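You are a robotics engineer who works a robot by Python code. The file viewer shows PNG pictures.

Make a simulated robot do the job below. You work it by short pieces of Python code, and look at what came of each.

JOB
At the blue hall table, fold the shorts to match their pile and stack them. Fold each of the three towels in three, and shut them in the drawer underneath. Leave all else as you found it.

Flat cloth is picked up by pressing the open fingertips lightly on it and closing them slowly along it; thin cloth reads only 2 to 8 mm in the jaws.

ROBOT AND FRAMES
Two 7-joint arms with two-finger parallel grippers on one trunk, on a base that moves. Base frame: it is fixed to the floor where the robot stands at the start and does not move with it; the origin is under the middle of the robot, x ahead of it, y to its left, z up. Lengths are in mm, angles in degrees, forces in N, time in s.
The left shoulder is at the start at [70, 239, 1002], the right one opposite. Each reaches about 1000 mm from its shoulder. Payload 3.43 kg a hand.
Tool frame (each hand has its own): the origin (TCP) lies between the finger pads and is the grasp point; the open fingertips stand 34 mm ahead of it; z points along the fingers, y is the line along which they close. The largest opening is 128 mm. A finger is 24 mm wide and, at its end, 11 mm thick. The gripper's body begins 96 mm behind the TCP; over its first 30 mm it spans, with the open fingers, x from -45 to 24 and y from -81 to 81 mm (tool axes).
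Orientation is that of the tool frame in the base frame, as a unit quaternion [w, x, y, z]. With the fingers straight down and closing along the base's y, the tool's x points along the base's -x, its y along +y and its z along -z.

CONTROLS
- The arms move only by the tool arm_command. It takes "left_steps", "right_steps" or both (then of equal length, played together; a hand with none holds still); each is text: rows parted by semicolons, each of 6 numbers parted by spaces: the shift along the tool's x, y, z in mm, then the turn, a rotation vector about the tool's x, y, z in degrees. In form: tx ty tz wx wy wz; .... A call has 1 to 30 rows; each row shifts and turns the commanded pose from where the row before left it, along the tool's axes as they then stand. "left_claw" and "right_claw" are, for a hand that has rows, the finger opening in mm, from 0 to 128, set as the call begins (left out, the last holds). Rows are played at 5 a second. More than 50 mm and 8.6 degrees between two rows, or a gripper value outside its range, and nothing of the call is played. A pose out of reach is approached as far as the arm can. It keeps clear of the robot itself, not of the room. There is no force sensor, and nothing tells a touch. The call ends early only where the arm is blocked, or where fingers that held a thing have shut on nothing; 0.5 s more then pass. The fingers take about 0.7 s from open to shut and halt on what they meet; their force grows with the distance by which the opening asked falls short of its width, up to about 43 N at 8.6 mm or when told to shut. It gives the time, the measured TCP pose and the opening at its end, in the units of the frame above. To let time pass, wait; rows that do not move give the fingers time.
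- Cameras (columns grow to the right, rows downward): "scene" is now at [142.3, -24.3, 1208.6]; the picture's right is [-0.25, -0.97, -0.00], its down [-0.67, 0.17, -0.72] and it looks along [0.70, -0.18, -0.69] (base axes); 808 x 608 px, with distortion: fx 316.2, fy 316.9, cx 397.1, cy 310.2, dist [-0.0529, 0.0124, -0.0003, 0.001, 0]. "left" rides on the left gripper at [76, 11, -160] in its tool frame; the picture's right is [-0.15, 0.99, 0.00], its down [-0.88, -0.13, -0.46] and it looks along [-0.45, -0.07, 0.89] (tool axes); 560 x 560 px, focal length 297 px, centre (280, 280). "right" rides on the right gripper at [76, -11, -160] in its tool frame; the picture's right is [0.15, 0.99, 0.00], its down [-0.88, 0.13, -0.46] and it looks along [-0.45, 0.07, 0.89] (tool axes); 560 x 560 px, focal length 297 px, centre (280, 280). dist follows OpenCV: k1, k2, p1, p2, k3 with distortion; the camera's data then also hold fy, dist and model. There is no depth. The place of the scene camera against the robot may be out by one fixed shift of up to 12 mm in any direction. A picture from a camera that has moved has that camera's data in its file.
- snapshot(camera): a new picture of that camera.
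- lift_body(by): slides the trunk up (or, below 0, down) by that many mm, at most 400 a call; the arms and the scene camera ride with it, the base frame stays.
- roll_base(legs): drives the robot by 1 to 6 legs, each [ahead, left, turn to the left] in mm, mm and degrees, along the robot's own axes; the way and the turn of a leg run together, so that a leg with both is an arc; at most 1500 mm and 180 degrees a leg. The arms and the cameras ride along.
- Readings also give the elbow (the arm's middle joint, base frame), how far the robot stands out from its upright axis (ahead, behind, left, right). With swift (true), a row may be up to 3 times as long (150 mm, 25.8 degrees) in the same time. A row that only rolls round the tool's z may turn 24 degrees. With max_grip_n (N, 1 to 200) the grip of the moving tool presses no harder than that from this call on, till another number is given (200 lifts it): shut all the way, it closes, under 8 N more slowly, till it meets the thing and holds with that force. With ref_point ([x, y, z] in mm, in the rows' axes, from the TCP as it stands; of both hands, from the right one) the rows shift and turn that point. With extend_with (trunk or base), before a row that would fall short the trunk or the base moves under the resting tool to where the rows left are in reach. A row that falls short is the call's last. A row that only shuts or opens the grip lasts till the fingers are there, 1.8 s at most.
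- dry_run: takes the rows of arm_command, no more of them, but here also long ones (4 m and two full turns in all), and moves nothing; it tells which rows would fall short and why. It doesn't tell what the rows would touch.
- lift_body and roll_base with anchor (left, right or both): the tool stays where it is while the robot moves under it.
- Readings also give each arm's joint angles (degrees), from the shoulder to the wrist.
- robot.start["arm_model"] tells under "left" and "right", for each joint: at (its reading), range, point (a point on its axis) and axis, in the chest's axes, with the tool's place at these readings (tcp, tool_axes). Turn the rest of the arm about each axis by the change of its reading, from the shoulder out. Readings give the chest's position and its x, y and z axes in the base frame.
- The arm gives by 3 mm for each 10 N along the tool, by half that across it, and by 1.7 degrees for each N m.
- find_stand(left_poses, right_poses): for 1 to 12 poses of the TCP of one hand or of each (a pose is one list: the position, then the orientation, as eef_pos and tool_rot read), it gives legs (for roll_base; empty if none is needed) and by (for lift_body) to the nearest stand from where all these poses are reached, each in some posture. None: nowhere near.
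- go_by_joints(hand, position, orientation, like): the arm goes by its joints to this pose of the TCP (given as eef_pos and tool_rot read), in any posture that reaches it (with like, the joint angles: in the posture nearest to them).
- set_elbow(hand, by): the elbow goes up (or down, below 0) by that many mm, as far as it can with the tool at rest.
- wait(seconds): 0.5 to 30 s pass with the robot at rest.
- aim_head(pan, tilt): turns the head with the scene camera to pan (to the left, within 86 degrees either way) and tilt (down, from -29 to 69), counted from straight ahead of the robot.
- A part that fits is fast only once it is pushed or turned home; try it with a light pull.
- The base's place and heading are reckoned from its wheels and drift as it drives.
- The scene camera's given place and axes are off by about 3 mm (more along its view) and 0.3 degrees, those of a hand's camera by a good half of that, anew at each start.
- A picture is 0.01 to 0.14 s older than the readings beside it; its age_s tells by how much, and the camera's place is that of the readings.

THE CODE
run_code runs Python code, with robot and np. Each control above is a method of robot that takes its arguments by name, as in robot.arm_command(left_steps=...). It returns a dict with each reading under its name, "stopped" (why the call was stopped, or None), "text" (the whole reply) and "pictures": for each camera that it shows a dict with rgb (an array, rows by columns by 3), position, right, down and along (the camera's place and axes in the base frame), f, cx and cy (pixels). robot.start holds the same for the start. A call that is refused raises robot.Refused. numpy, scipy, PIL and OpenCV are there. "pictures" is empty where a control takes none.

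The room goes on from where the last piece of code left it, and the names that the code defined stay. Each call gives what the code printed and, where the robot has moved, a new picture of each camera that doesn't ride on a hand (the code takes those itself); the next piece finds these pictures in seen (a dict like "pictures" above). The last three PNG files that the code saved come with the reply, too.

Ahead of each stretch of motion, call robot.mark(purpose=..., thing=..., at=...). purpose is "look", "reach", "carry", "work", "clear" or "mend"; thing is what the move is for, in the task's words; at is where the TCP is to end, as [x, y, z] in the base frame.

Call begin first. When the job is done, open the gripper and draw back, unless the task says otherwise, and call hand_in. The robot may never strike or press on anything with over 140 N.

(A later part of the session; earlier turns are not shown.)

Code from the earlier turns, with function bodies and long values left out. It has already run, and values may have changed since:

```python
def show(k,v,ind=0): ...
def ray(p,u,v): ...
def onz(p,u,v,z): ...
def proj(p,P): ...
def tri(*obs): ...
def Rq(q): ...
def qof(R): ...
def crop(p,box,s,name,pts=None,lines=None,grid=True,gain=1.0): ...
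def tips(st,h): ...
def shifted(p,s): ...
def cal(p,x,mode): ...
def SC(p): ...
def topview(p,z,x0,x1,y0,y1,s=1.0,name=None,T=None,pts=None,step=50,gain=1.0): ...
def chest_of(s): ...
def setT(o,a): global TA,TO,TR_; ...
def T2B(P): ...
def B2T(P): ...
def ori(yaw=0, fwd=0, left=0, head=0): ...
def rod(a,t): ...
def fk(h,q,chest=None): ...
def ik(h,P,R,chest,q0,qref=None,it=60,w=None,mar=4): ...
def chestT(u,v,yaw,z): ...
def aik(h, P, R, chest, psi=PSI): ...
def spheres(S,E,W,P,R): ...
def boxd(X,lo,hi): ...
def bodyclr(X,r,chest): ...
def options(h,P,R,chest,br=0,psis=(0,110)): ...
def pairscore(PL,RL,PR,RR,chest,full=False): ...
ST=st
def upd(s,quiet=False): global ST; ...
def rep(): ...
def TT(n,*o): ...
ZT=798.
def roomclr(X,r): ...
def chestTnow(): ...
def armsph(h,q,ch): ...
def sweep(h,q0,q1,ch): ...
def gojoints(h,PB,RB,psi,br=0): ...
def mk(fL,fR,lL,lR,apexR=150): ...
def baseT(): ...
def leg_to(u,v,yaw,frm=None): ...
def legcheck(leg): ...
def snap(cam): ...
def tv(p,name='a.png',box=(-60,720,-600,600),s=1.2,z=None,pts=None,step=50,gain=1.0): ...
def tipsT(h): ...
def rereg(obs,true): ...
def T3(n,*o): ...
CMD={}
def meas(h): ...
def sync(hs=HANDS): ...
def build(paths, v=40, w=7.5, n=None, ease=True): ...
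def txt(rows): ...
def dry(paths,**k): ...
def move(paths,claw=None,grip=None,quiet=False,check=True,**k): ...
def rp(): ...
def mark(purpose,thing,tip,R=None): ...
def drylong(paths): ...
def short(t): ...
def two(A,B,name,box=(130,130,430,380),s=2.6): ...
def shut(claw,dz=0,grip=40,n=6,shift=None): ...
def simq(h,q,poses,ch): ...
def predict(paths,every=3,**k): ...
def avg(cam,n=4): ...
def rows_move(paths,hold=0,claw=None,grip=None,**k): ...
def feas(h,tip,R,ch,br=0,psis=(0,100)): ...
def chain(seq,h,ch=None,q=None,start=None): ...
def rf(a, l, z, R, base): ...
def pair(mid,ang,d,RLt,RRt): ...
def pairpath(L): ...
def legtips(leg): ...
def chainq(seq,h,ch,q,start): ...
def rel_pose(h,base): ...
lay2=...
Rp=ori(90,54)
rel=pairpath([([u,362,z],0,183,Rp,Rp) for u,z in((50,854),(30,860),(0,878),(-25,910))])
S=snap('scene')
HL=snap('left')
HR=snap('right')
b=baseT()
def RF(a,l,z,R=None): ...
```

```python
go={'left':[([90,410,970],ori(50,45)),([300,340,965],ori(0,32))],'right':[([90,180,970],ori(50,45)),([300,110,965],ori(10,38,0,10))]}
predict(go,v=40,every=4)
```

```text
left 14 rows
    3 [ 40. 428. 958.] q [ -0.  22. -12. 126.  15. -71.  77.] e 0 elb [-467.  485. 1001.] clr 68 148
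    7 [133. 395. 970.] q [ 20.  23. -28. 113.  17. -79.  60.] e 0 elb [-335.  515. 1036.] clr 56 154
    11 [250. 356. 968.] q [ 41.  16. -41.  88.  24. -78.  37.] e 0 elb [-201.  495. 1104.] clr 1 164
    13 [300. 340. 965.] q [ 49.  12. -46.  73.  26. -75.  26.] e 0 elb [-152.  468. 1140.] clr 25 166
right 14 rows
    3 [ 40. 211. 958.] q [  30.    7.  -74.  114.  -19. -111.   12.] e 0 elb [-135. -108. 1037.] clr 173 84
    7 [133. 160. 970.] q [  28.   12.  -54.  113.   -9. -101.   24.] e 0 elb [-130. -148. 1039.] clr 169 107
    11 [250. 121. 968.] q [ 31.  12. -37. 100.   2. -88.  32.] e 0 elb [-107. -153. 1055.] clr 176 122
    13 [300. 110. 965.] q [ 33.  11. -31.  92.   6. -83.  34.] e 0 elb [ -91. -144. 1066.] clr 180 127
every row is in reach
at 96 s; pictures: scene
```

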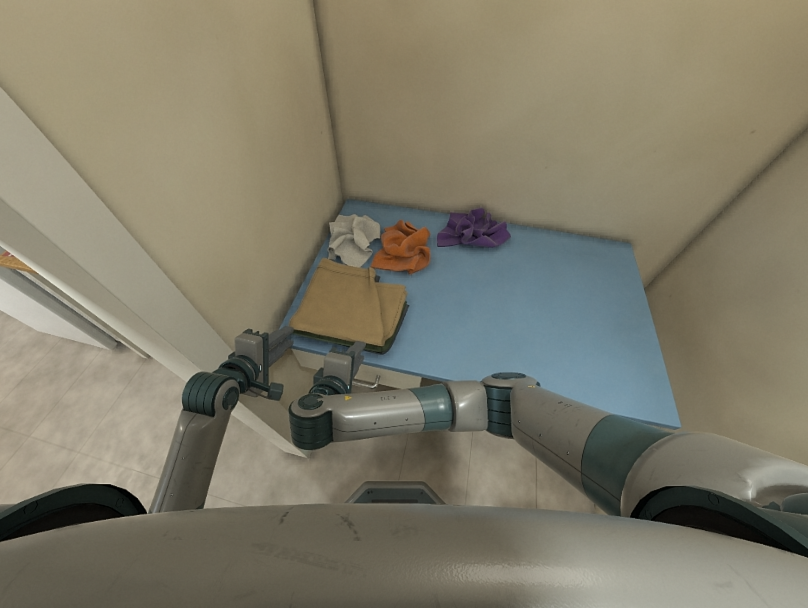

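```python
C_=(-370,-10,0);leg=leg_to(*C_);print(leg);legcheck(leg);legtips(leg)
mark('reach','the orange towel',[300,340,965],ori(0,32))
upd(robot.roll_base(legs=[leg]),True);sync();rp()
S=snap('scene');tv(S,'a.png')
go={'left':[([210,290,965],ori(40,42)),([310,330,965],ori(0,32))],'right':[([190,80,965],ori(40,45)),([310,90,965],ori(10,36,0,10))]}
predict(go,v=40,every=4)
```

```text
[98.3, -101.7, -13.02]
   [-479.    79.7] [64, 183]
   [-459.4   66.5] [85, 176]
   [-440.4   52.6] [103, 169]
   [-421.9   37.9] [128, 164]
   [-404.    22.6] [154, 160]
   [-386.7    6.6] [179, 156]
   [-370.  -10.] [192, 153]
   [array([-26., 454., 910.]), array([-24., 270., 910.])]
   [array([  8., 423., 910.]), array([  2., 239., 910.])]
   [array([ 40., 391., 910.]), array([ 27., 208., 910.])]
   [array([ 71., 358., 910.]), array([ 51., 175., 910.])]
   [array([101., 324., 910.]), array([ 74., 142., 910.])]
   [array([129., 288., 910.]), array([ 96., 108., 910.])]
   [array([156., 252., 910.]), array([116.,  73., 910.])]
t 98.5 None chest [-364.4   -9.5 1402.4]
   left tip [156.6 250.8 910.4] err [0. 0. 0.] 0.0 gap 24.5 elb [-385.  345.  999.] clr 191 q [-17.  16.  -0. 126.  19. -53.  86.]
   right tip [117.   72.4 910. ] err [0. 0. 0.] 0.0 gap 24.7 elb [ -62. -216. 1045.] clr 152 q [  34.   -0.  -93.  102.  -21. -113.    6.]
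left 13 rows
    3 [181. 273. 952.] q [ -6.  26.  -7. 129.  15. -72.  78.] e 0 elb [-305.  411. 1012.] clr 125 171
    7 [227. 299. 965.] q [  8.  35. -18. 124.  18. -81.  63.] e 0 elb [-216.  466. 1052.] clr 33 212
    11 [299. 326. 965.] q [ 25.  40. -28. 108.  31. -80.  37.] e 0 elb [-129.  495. 1108.] clr -2 239
    12 [310. 330. 965.] q [ 27.  40. -30. 106.  32. -80.  33.] e 0 elb [-118.  495. 1115.] clr -2 240
right 13 rows
    3 [152.  76. 952.] q [  31.    1.  -78.  108.  -18. -108.   16.] e 0 elb [ -69. -224. 1041.] clr 148 62
    7 [212.  82. 965.] q [ 29.  -0. -63. 106. -11. -99.  28.] e 0 elb [ -74. -219. 1038.] clr 147 56
    11 [298.  89. 965.] q [ 32.  -5. -47.  92.  -3. -90.  36.] e 0 elb [ -52. -185. 1056.] clr 159 57
    12 [310.  90. 965.] q [ 33.  -6. -45.  90.  -2. -88.  37.] e 0 elb [ -48. -180. 1060.] clr 162 59
every row is in reach
at 99 s; pictures: scene, a.png
```

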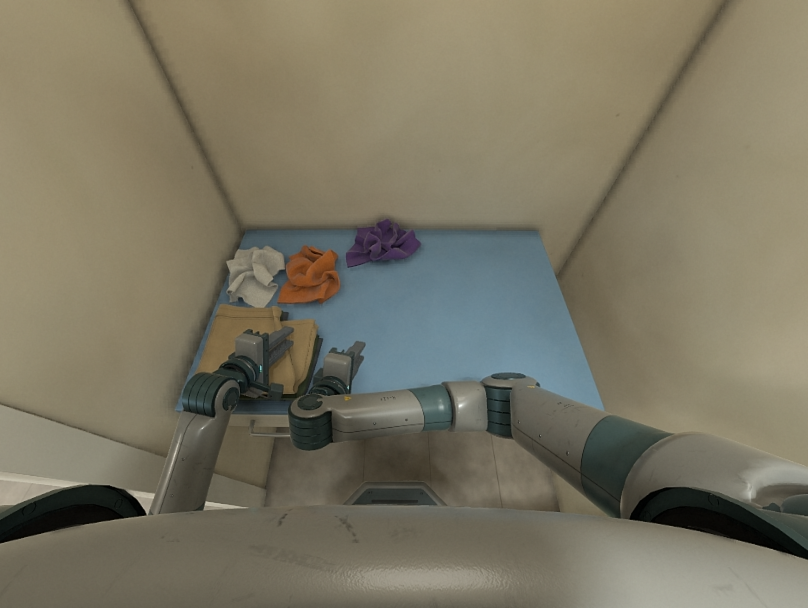

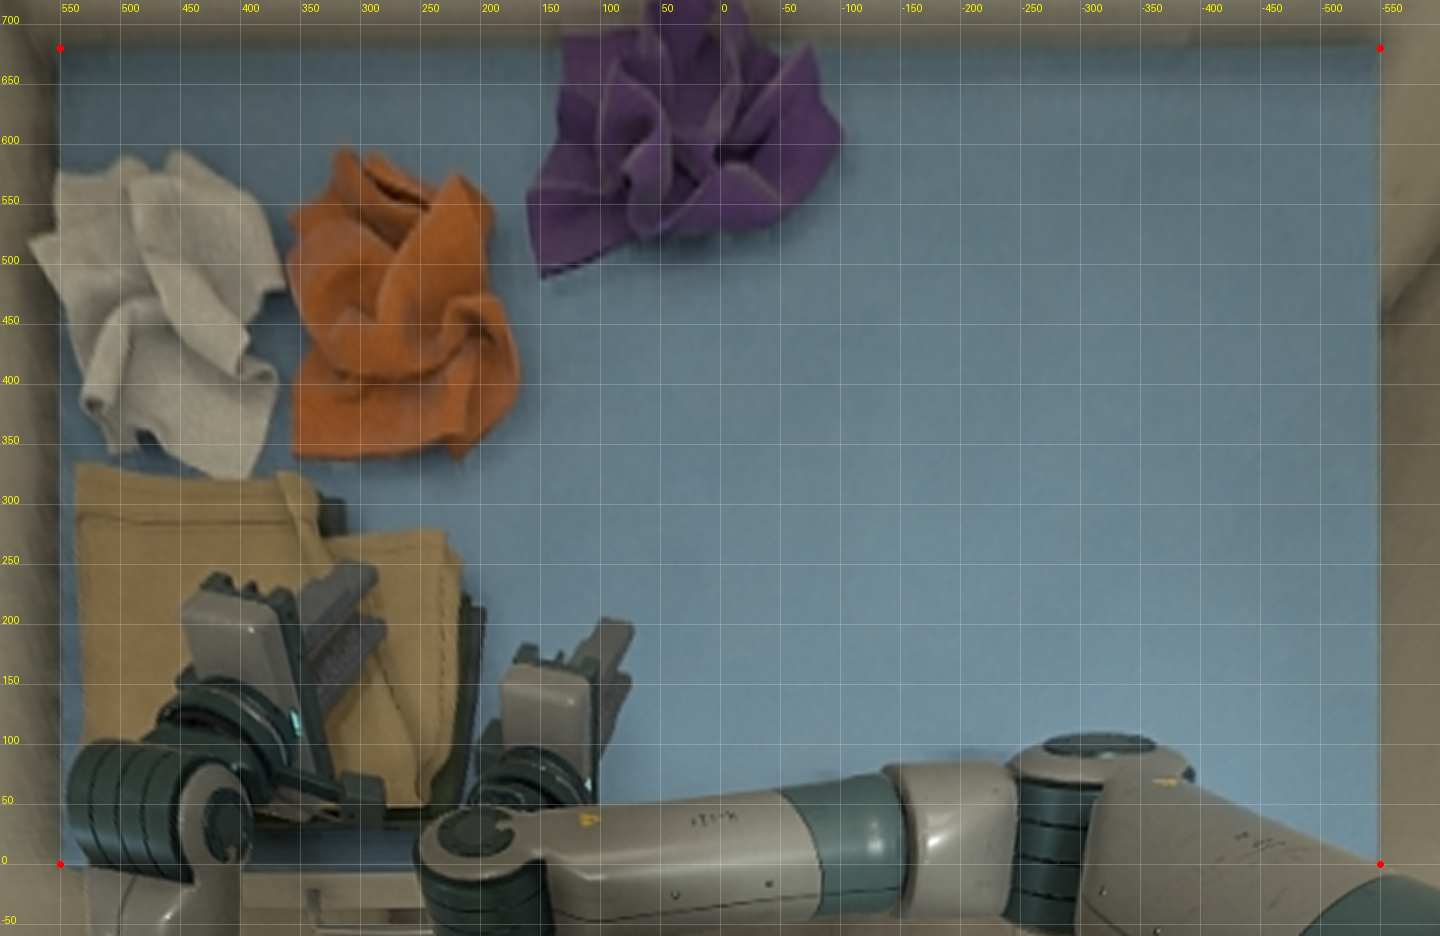

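```python
def gj(h,tip,R,psi,br=0,test=False):
    ch=chestTnow();P=np.array(tip,float)-R.apply([0,0,34]);a=aik(h,P,R,ch,np.radians([psi]));q=a['Q'][br,0]
    XX=[armsph(h,np.array(ST[h+'_joint angles'])*(1-t)+q*t,ch) for t in np.linspace(0,1,11)]
    print(h,'q',q.round(),'mar',round(a['mar'][br,0]),'clr',round(min(roomclr(*x) for x in XX)),round(min(bodyclr(*x,ch) for x in XX)),'low tip',round(min(x[0][-1][2] for x in XX)))
    if test: return
    upd(robot.go_by_joints(hand=h,position=[float(x) for x in T2B(P)],orientation=qof(TR_*R),like=[float(x) for x in q]),True)
    CMD[h]=(np.array(tip,float),R);rp()
gj('left',[370,320,955],ori(0,26),10,test=True)
gj('left',[370,320,955],ori(0,26),10)
move({'right':[([190,70,965],ori(50,42)),([350,110,955],ori(25,32,0,25))]},v=45,claw={'right':60})
HL=avg('left');HR=avg('right')
crop(HL,(0,0,560,400),2.6,'a.png');crop(HR,(0,0,560,400),2.6,'b.png')
```

```text
left q [ 31.  13.  -2.  89.  13. -93.   2.] mar 22 clr 154 113 low tip 908
left q [ 31.  13.  -2.  89.  13. -93.   2.] mar 22 clr 154 113 low tip 908
t 101.5 None chest [-361.8  -10.1 1401.8]
   left tip [369.9 320.2 954.5] err [-0.1  0.2 -0.5] 0.2 gap 24.5 elb [ -59.  323. 1058.] clr 160 q [ 30.  13.  -2.  91.  13. -94.   2.]
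   right tip [117.3  71.6 909.7] err [ 0.3 -0.8 -0.4] 0.2 gap 24.7 elb [ -62. -216. 1044.] clr 150 q [  33.   -0.  -93.  102.  -21. -113.    6.]
t 104.3 None chest [-361.   -10.2 1402.6]
   left tip [369.7 319.9 954.6] err [-0.3 -0.1 -0.4] 0.3 gap 24.5 elb [ -60.  324. 1058.] clr 160 q [ 30.  13.  -2.  91.  13. -94.   2.]
   right tip [350.7 109.7 954.4] err [ 0.7 -0.3 -0.6] 0.4 gap 59.7 elb [ -10. -184. 1090.] clr 187 q [ 39.  -6. -43.  80.  12. -82.  21.]
at 104 s; pictures: scene, a.png, b.png
```

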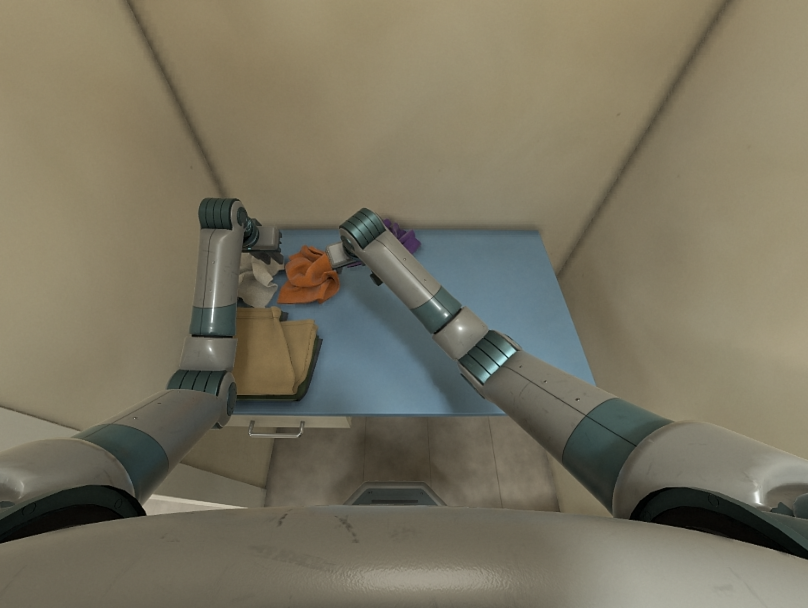

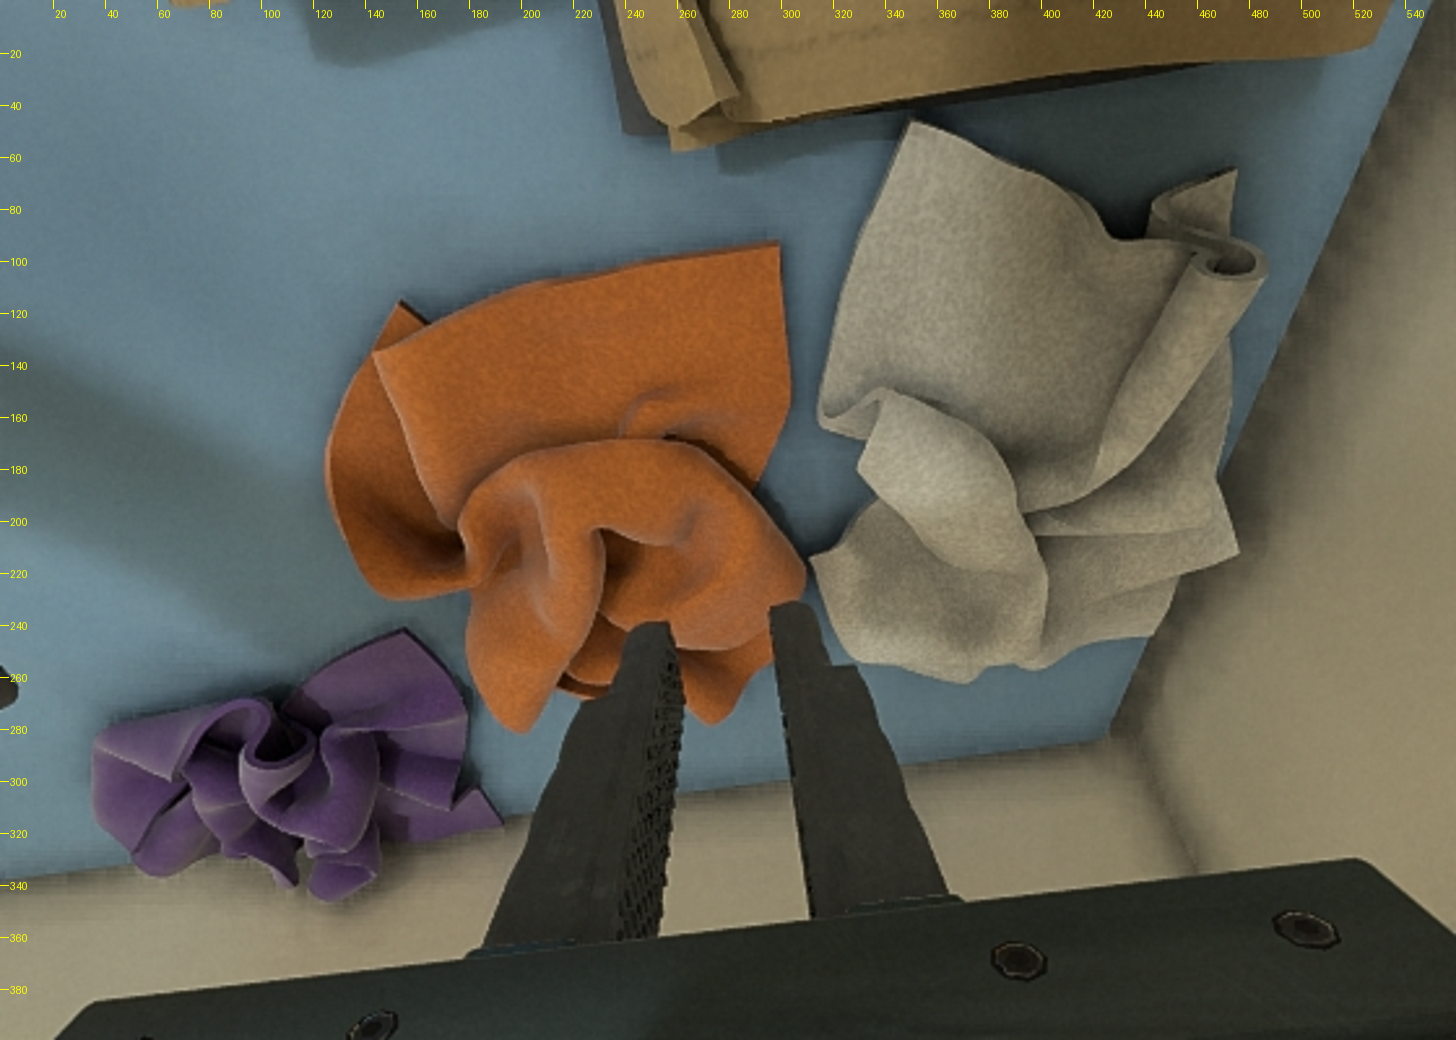

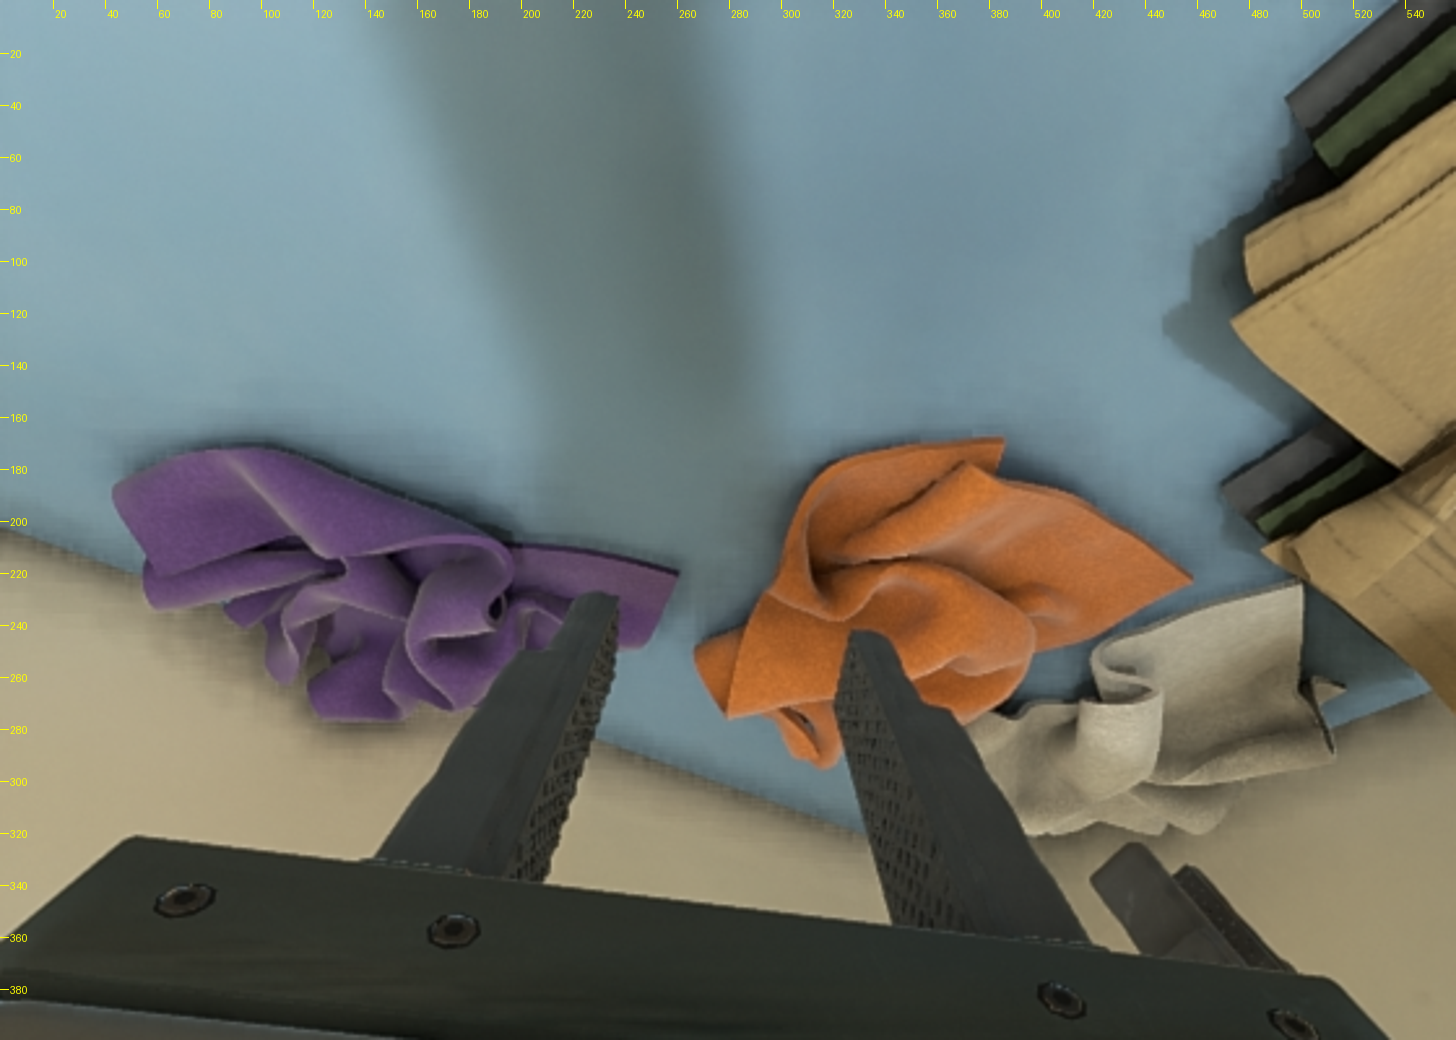

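```python
S=avg('scene')
T3('orange A',(HL,299,93),(HR,458,222))
T3('orange B',(HL,153.5,115.5),(HR,385,168))
T3('orange Zfold',(HL,143,135),(HR,369,177))
T3('grey A',(HL,350,46),(HR,500,224))
T3('grey B',(HL,475,65),(HR,517,264.5))
T3('grey roll',(HL,486,101),(HR,512.5,289))
T3('purple A',(HL,155,241.5),(HR,260,220))
T3('purple R',(HL,35,287),(HR,42.5,189))
T3('curl',(HL,258,57),(HR,484,211))
tv(HL,'a.png',(270,620,120,560),3,z=ZT+5,step=20,gain=1.3)
crop(HL,(110,70,320,240),6,'b.png',gain=1.4);crop(HR,(290,140,560,260),5.5,'c.png')
```

```text
orange A [331.8 352.7 805.6] [1.2, 1.2]
orange B [330.4 218.4 803.5] [1.3, 1.3]
orange Zfold [341.4 205.5 815.2] [2.0, 2.0]
grey A [304.1 396.4 805.5] [1.2, 1.2]
grey B [334.2 506.3 804.1] [1.0, 1.0]
grey roll [349.8 505.3 839. ] [1.6, 1.6]
purple A [479.8 147.9 805.8] [1.0, 1.0]
purple R [558.6 -90.1 809.6] [20.1, 20.1]
curl [292.2 322.7 835.4] [1.6, 1.6]
at 104 s; pictures: a.png, b.png, c.png
```

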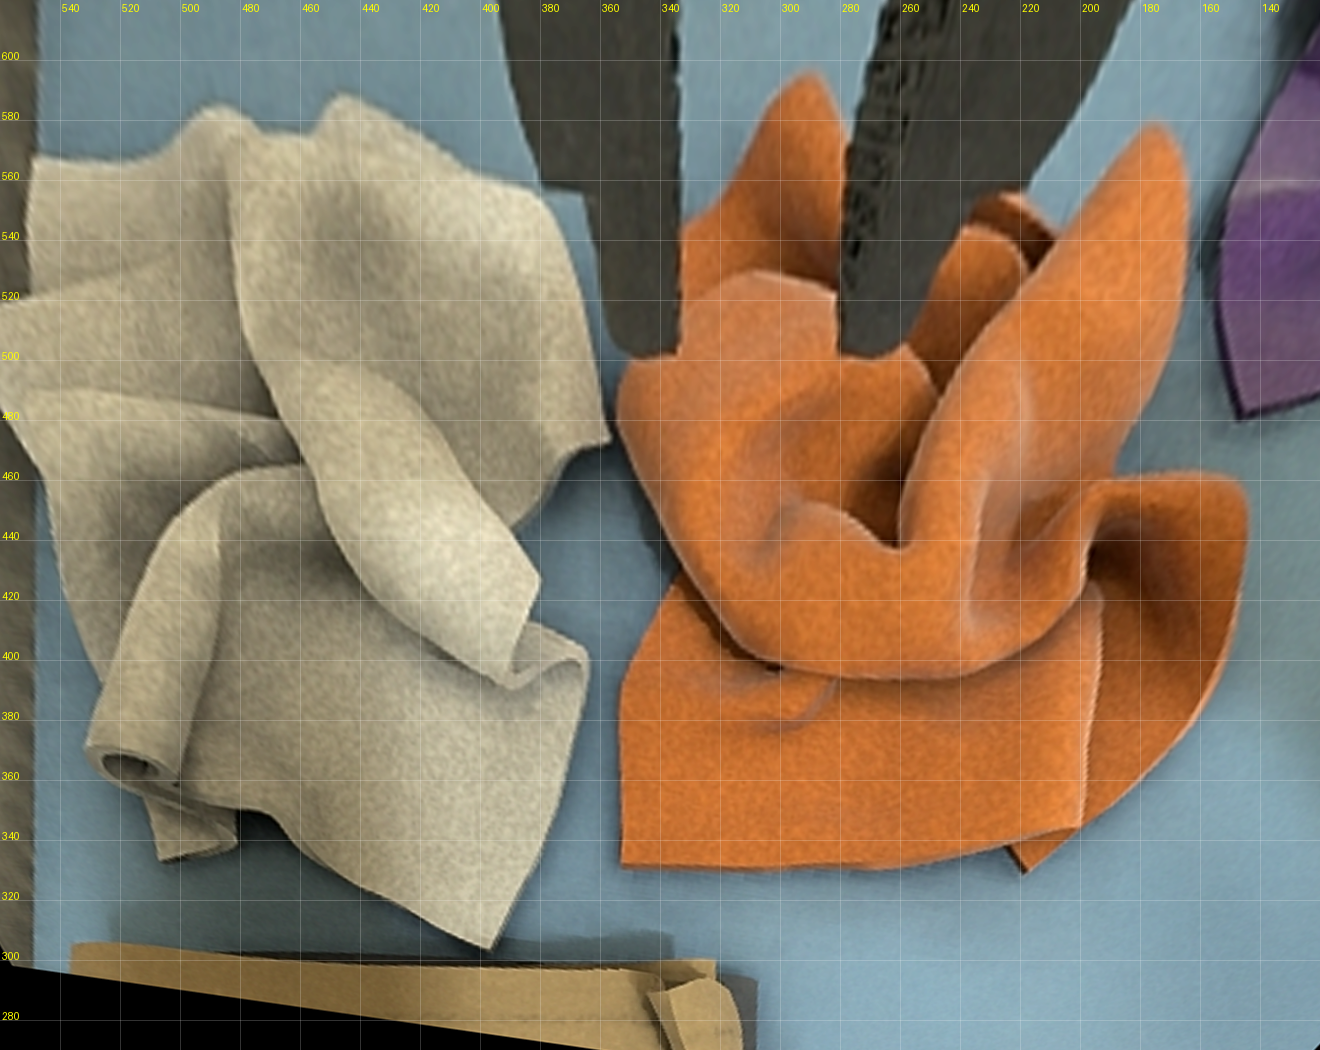

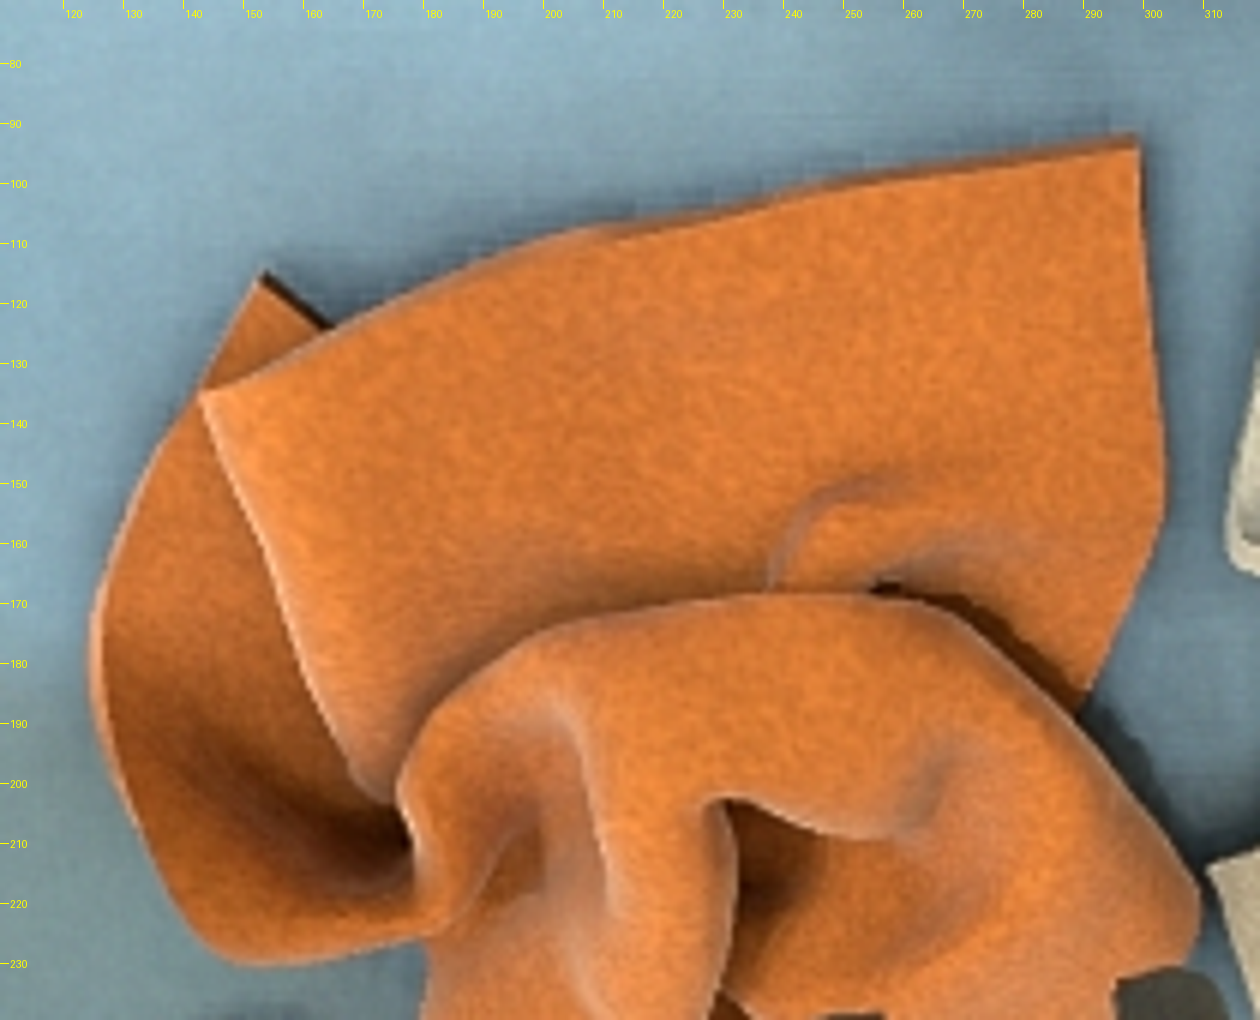

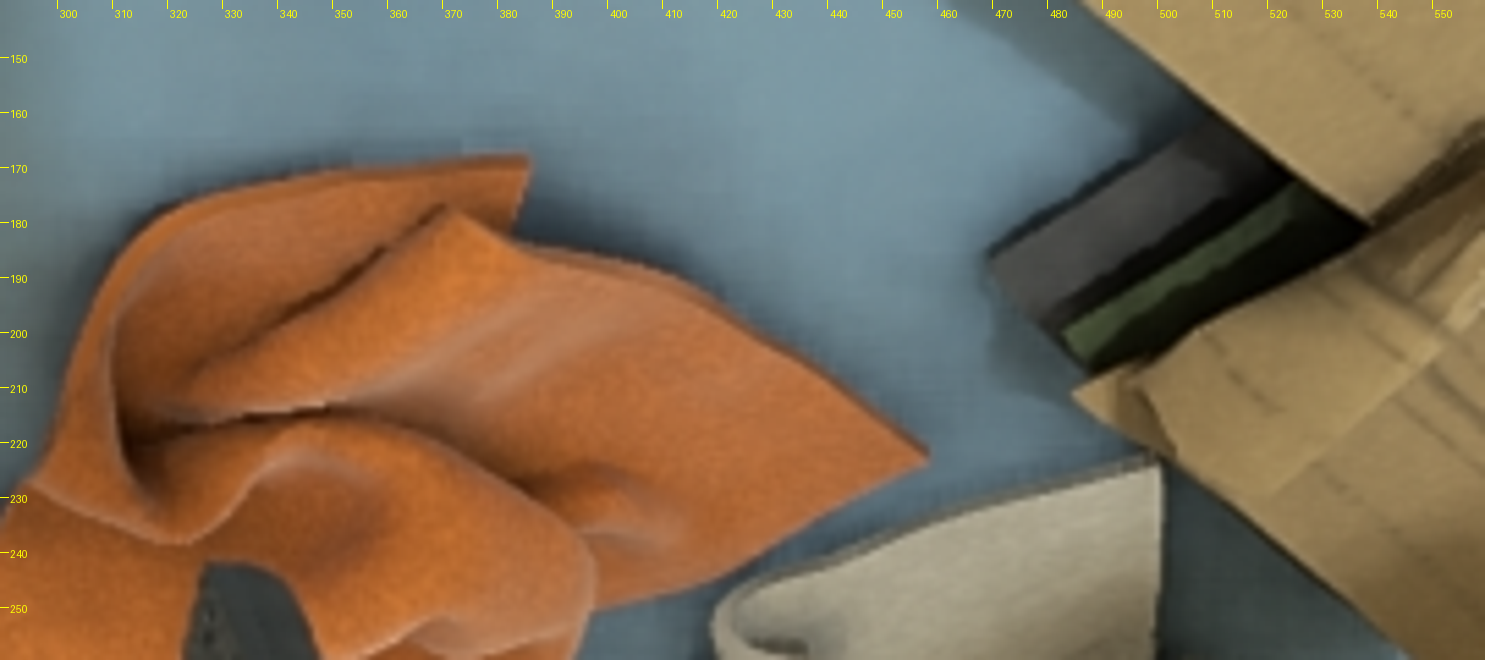

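```python
RA=ori(-90,4)
go={'left':[([356,335,900],ori(-60,10)),([352,338,850],RA),([351,338,812],RA)]}
predict(go,v=30,every=4)
```

```text
left 15 rows
    3 [363. 328. 939.] q [ 33.  19.  -9.  84.  22. -95. -18.] e 0 elb [ -44.  363. 1079.] clr 130 166
    7 [357. 334. 909.] q [ 38.  22. -18.  75.  28. -95. -42.] e 0 elb [ -26.  385. 1105.] clr 108 187
    11 [353. 338. 869.] q [ 42.  24. -27.  65.  34. -91. -70.] e 0 elb [  -8.  389. 1124.] clr 104 197
    14 [351. 338. 812.] q [ 42.  22. -30.  54.  34. -84. -81.] e 0 elb [  -2.  374. 1122.] clr 119 190
every row is in reach
at 104 s; pictures: scene
```

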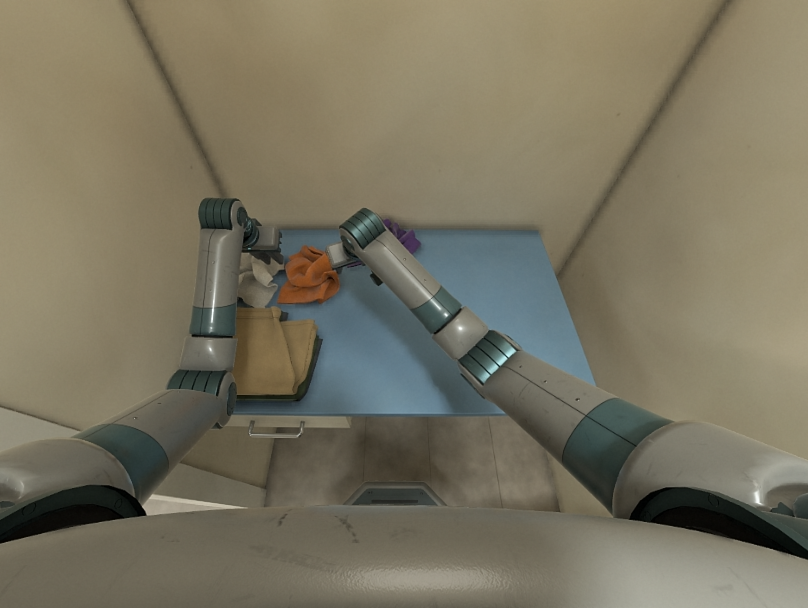

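```python
mark('reach','the orange towel, front left corner',[351,338,799],RA)
go={'left':[([358,335,905],ori(-70,8)),([353,338,850],RA),([351,338,812],RA),([351,338,798],RA)]}
ok=move(go,claw={'left':50},v=26)
HL=snap('left');HR=snap('right');two(HL,HR,'a.png',(150,120,540,380),2)
```

```text
t 108.1 None chest [-362.3  -10.6 1402.8]
   left tip [351.7 338.1 802.2] err [0.7 0.1 4.2] 0.3 gap 50.3 elb [  -2.  369. 1124.] clr 122 q [ 43.  21. -31.  52.  35. -82. -81.]
   right tip [349.6 109.8 954.6] err [-0.4 -0.2 -0.4] 0.2 gap 59.7 elb [ -11. -184. 1090.] clr 187 q [ 39.  -6. -43.  80.  12. -82.  21.]
at 108 s; pictures: scene, a.png
```

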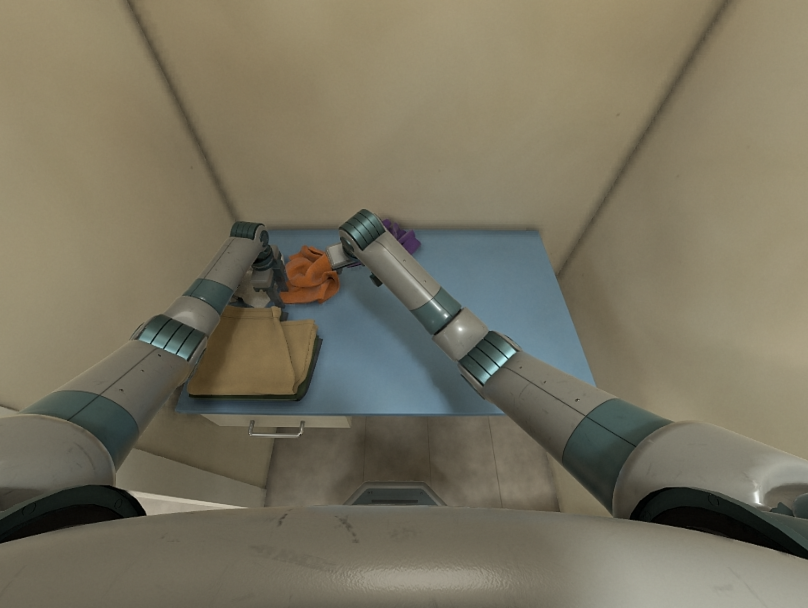

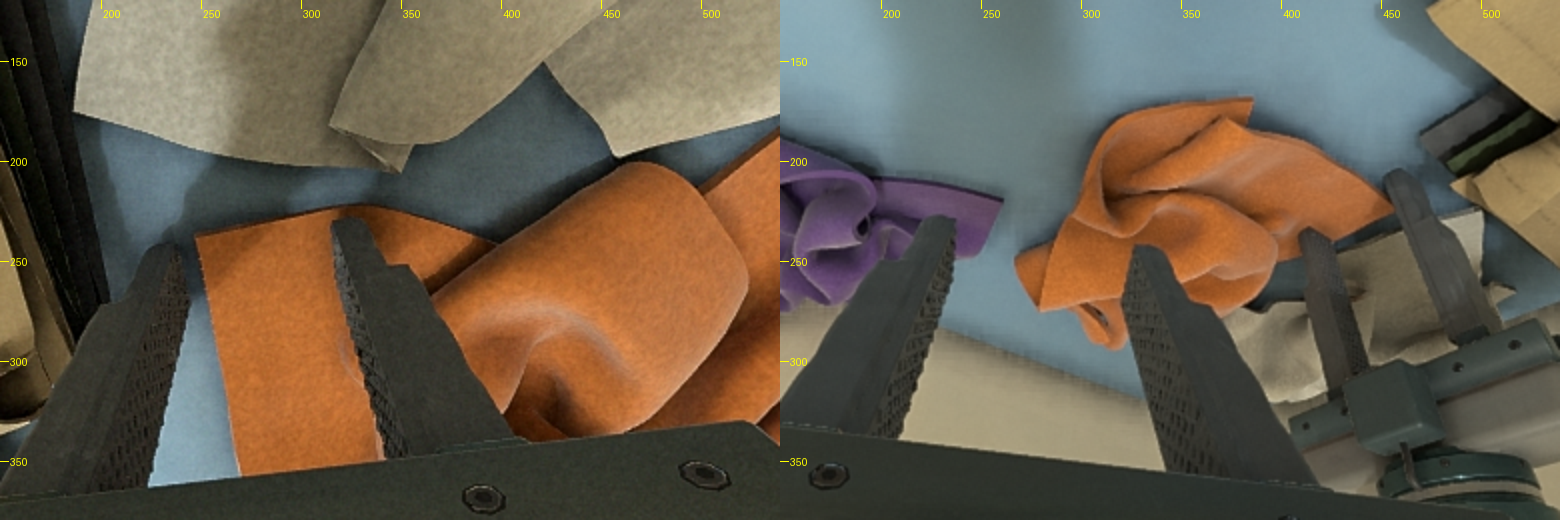

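```python
mark('work','the orange towel: pinch its corner',[351,338,799],RA)
shut({'left':0},dz=1,grip=30,n=6)
HL=snap('left');HR=snap('right');two(HL,HR,'a.png',(150,120,540,380),2)
```

```text
t 109.8 None chest [-361.4  -10.5 1402.7]
   left tip [354.1 338.  802.7] err [ 3.1 -0.   3.7] 0.4 gap 8.8 elb [  -3.  370. 1123.] clr 121 q [ 42.  22. -31.  53.  35. -82. -81.]
   right tip [350.1 109.7 954.6] err [ 0.1 -0.3 -0.4] 0.2 gap 59.7 elb [ -10. -184. 1090.] clr 187 q [ 39.  -6. -43.  80.  12. -82.  21.]
at 110 s; pictures: scene, a.png
```

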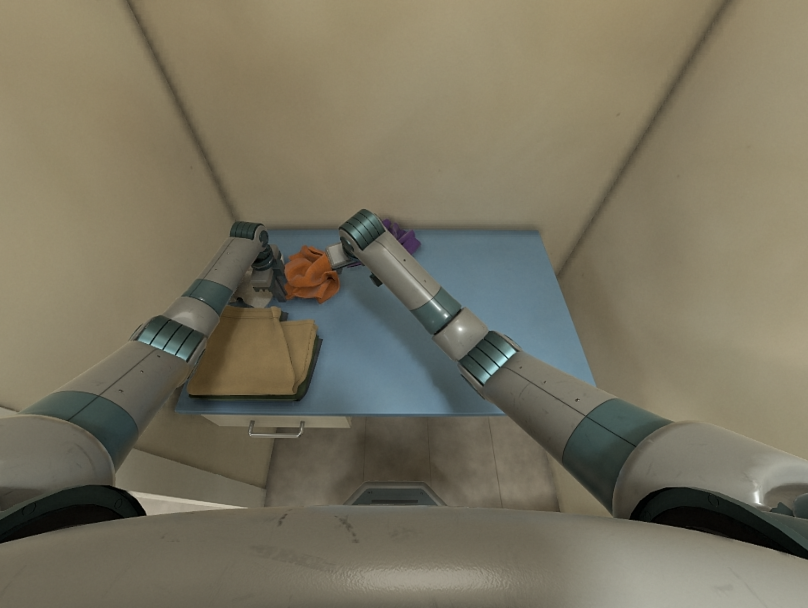

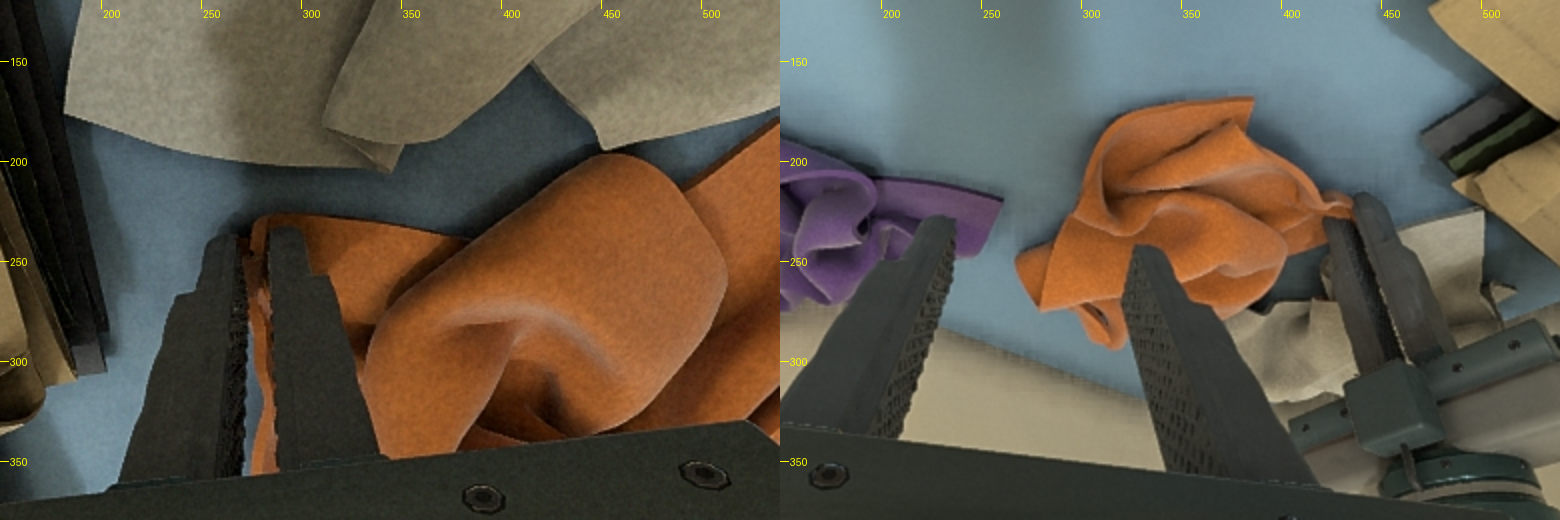

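```python
RB=ori(90,4,15)
go={'left':[([350,342,870],ori(-90,6)),([345,352,955],ori(-90,10))],'right':[([345,135,925],ori(60,16,8)),([340,175,880],RB)]}
predict(go,v=30,every=4)
mark('work','the orange towel: lift a corner to open it',[345,352,955],RA)
ok=move(go,claw={'right':50},v=30)
HL=avg('left');HR=avg('right');two(HL,HR,'a.png',(60,60,560,400),1.55)
tv(HR,'b.png',(250,500,120,400),3.5,z=ZT+5,step=20)
```

```text
left 11 rows
    3 [351. 340. 841.] q [ 42.  24. -30.  61.  35. -87. -78.] e 0 elb [  -9.  388. 1123.] clr 105 196
    7 [348. 345. 905.] q [ 41.  27. -28.  72.  37. -94. -75.] e 0 elb [ -17.  413. 1131.] clr 80 209
    10 [345. 352. 955.] q [ 42.  30. -26.  80.  38. -99. -73.] e 0 elb [ -21.  431. 1140.] clr 62 219
right 11 rows
    3 [347. 124. 938.] q [ 47.  -7. -49.  68.  22. -83.   2.] e 0 elb [  27. -170. 1129.] clr 226 108
    7 [343. 150. 907.] q [ 53. -11. -52.  51.  34. -78. -27.] e 0 elb [  47. -140. 1167.] clr 264 120
    10 [340. 175. 880.] q [ 58. -18. -51.  29.  44. -70. -53.] e 0 elb [  55.  -91. 1208.] clr 254 124
every row is in reach
t 113.4 None chest [-360.1   -9.2 1402.6]
   left tip [345.  352.1 954.8] err [ 0.   0.1 -0.2] 0.2 gap 6.3 elb [ -24.  429. 1139.] clr 61 q [ 42.  30. -26.  81.  38. -99. -73.]
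   right tip [340.8 175.1 879.1] err [ 0.8  0.1 -0.9] 0.2 gap 51.7 elb [  51.  -98. 1203.] clr 256 q [ 57. -18. -50.  31.  42. -72. -52.]
at 113 s; pictures: scene, a.png, b.png
```

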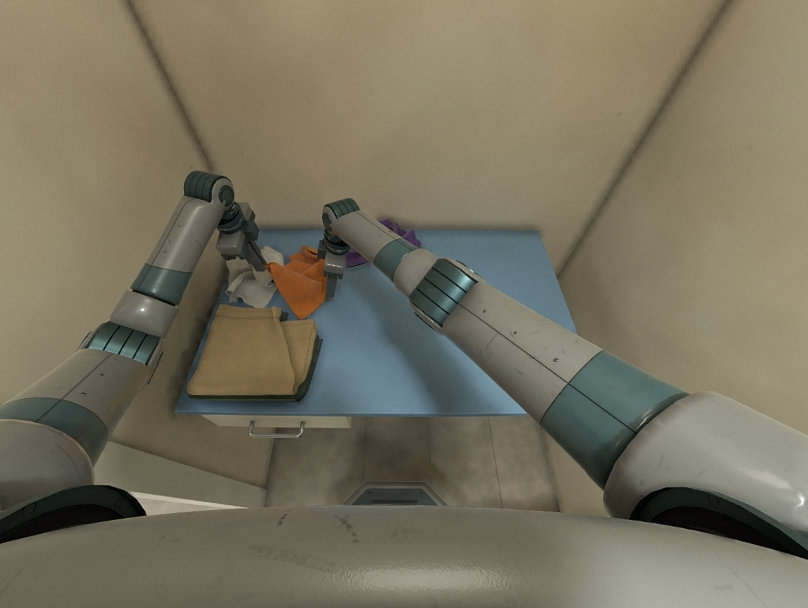

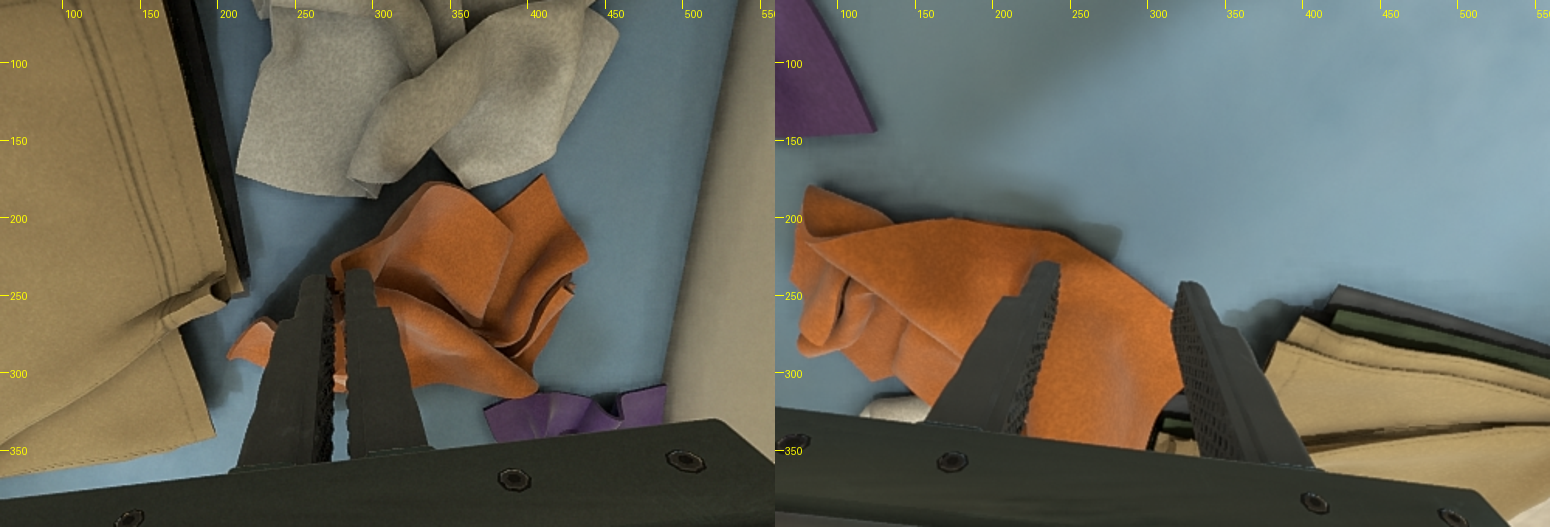

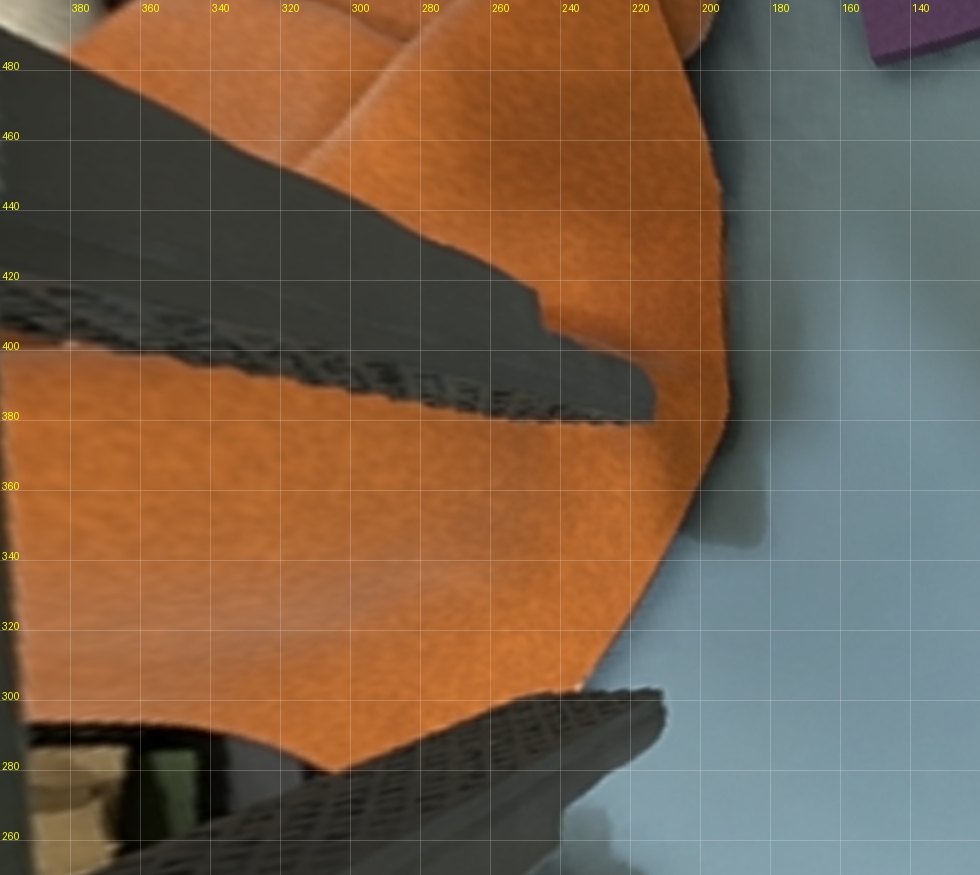

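```python
S=avg('scene');crop(S,(240,220,380,340),8,'a.png',gain=1.3);crop(HL,(170,190,350,340),6,'b.png',gain=1.3);crop(HR,(200,190,420,360),5,'c.png')
```

```text
at 113 s; pictures: a.png, b.png, c.png
```

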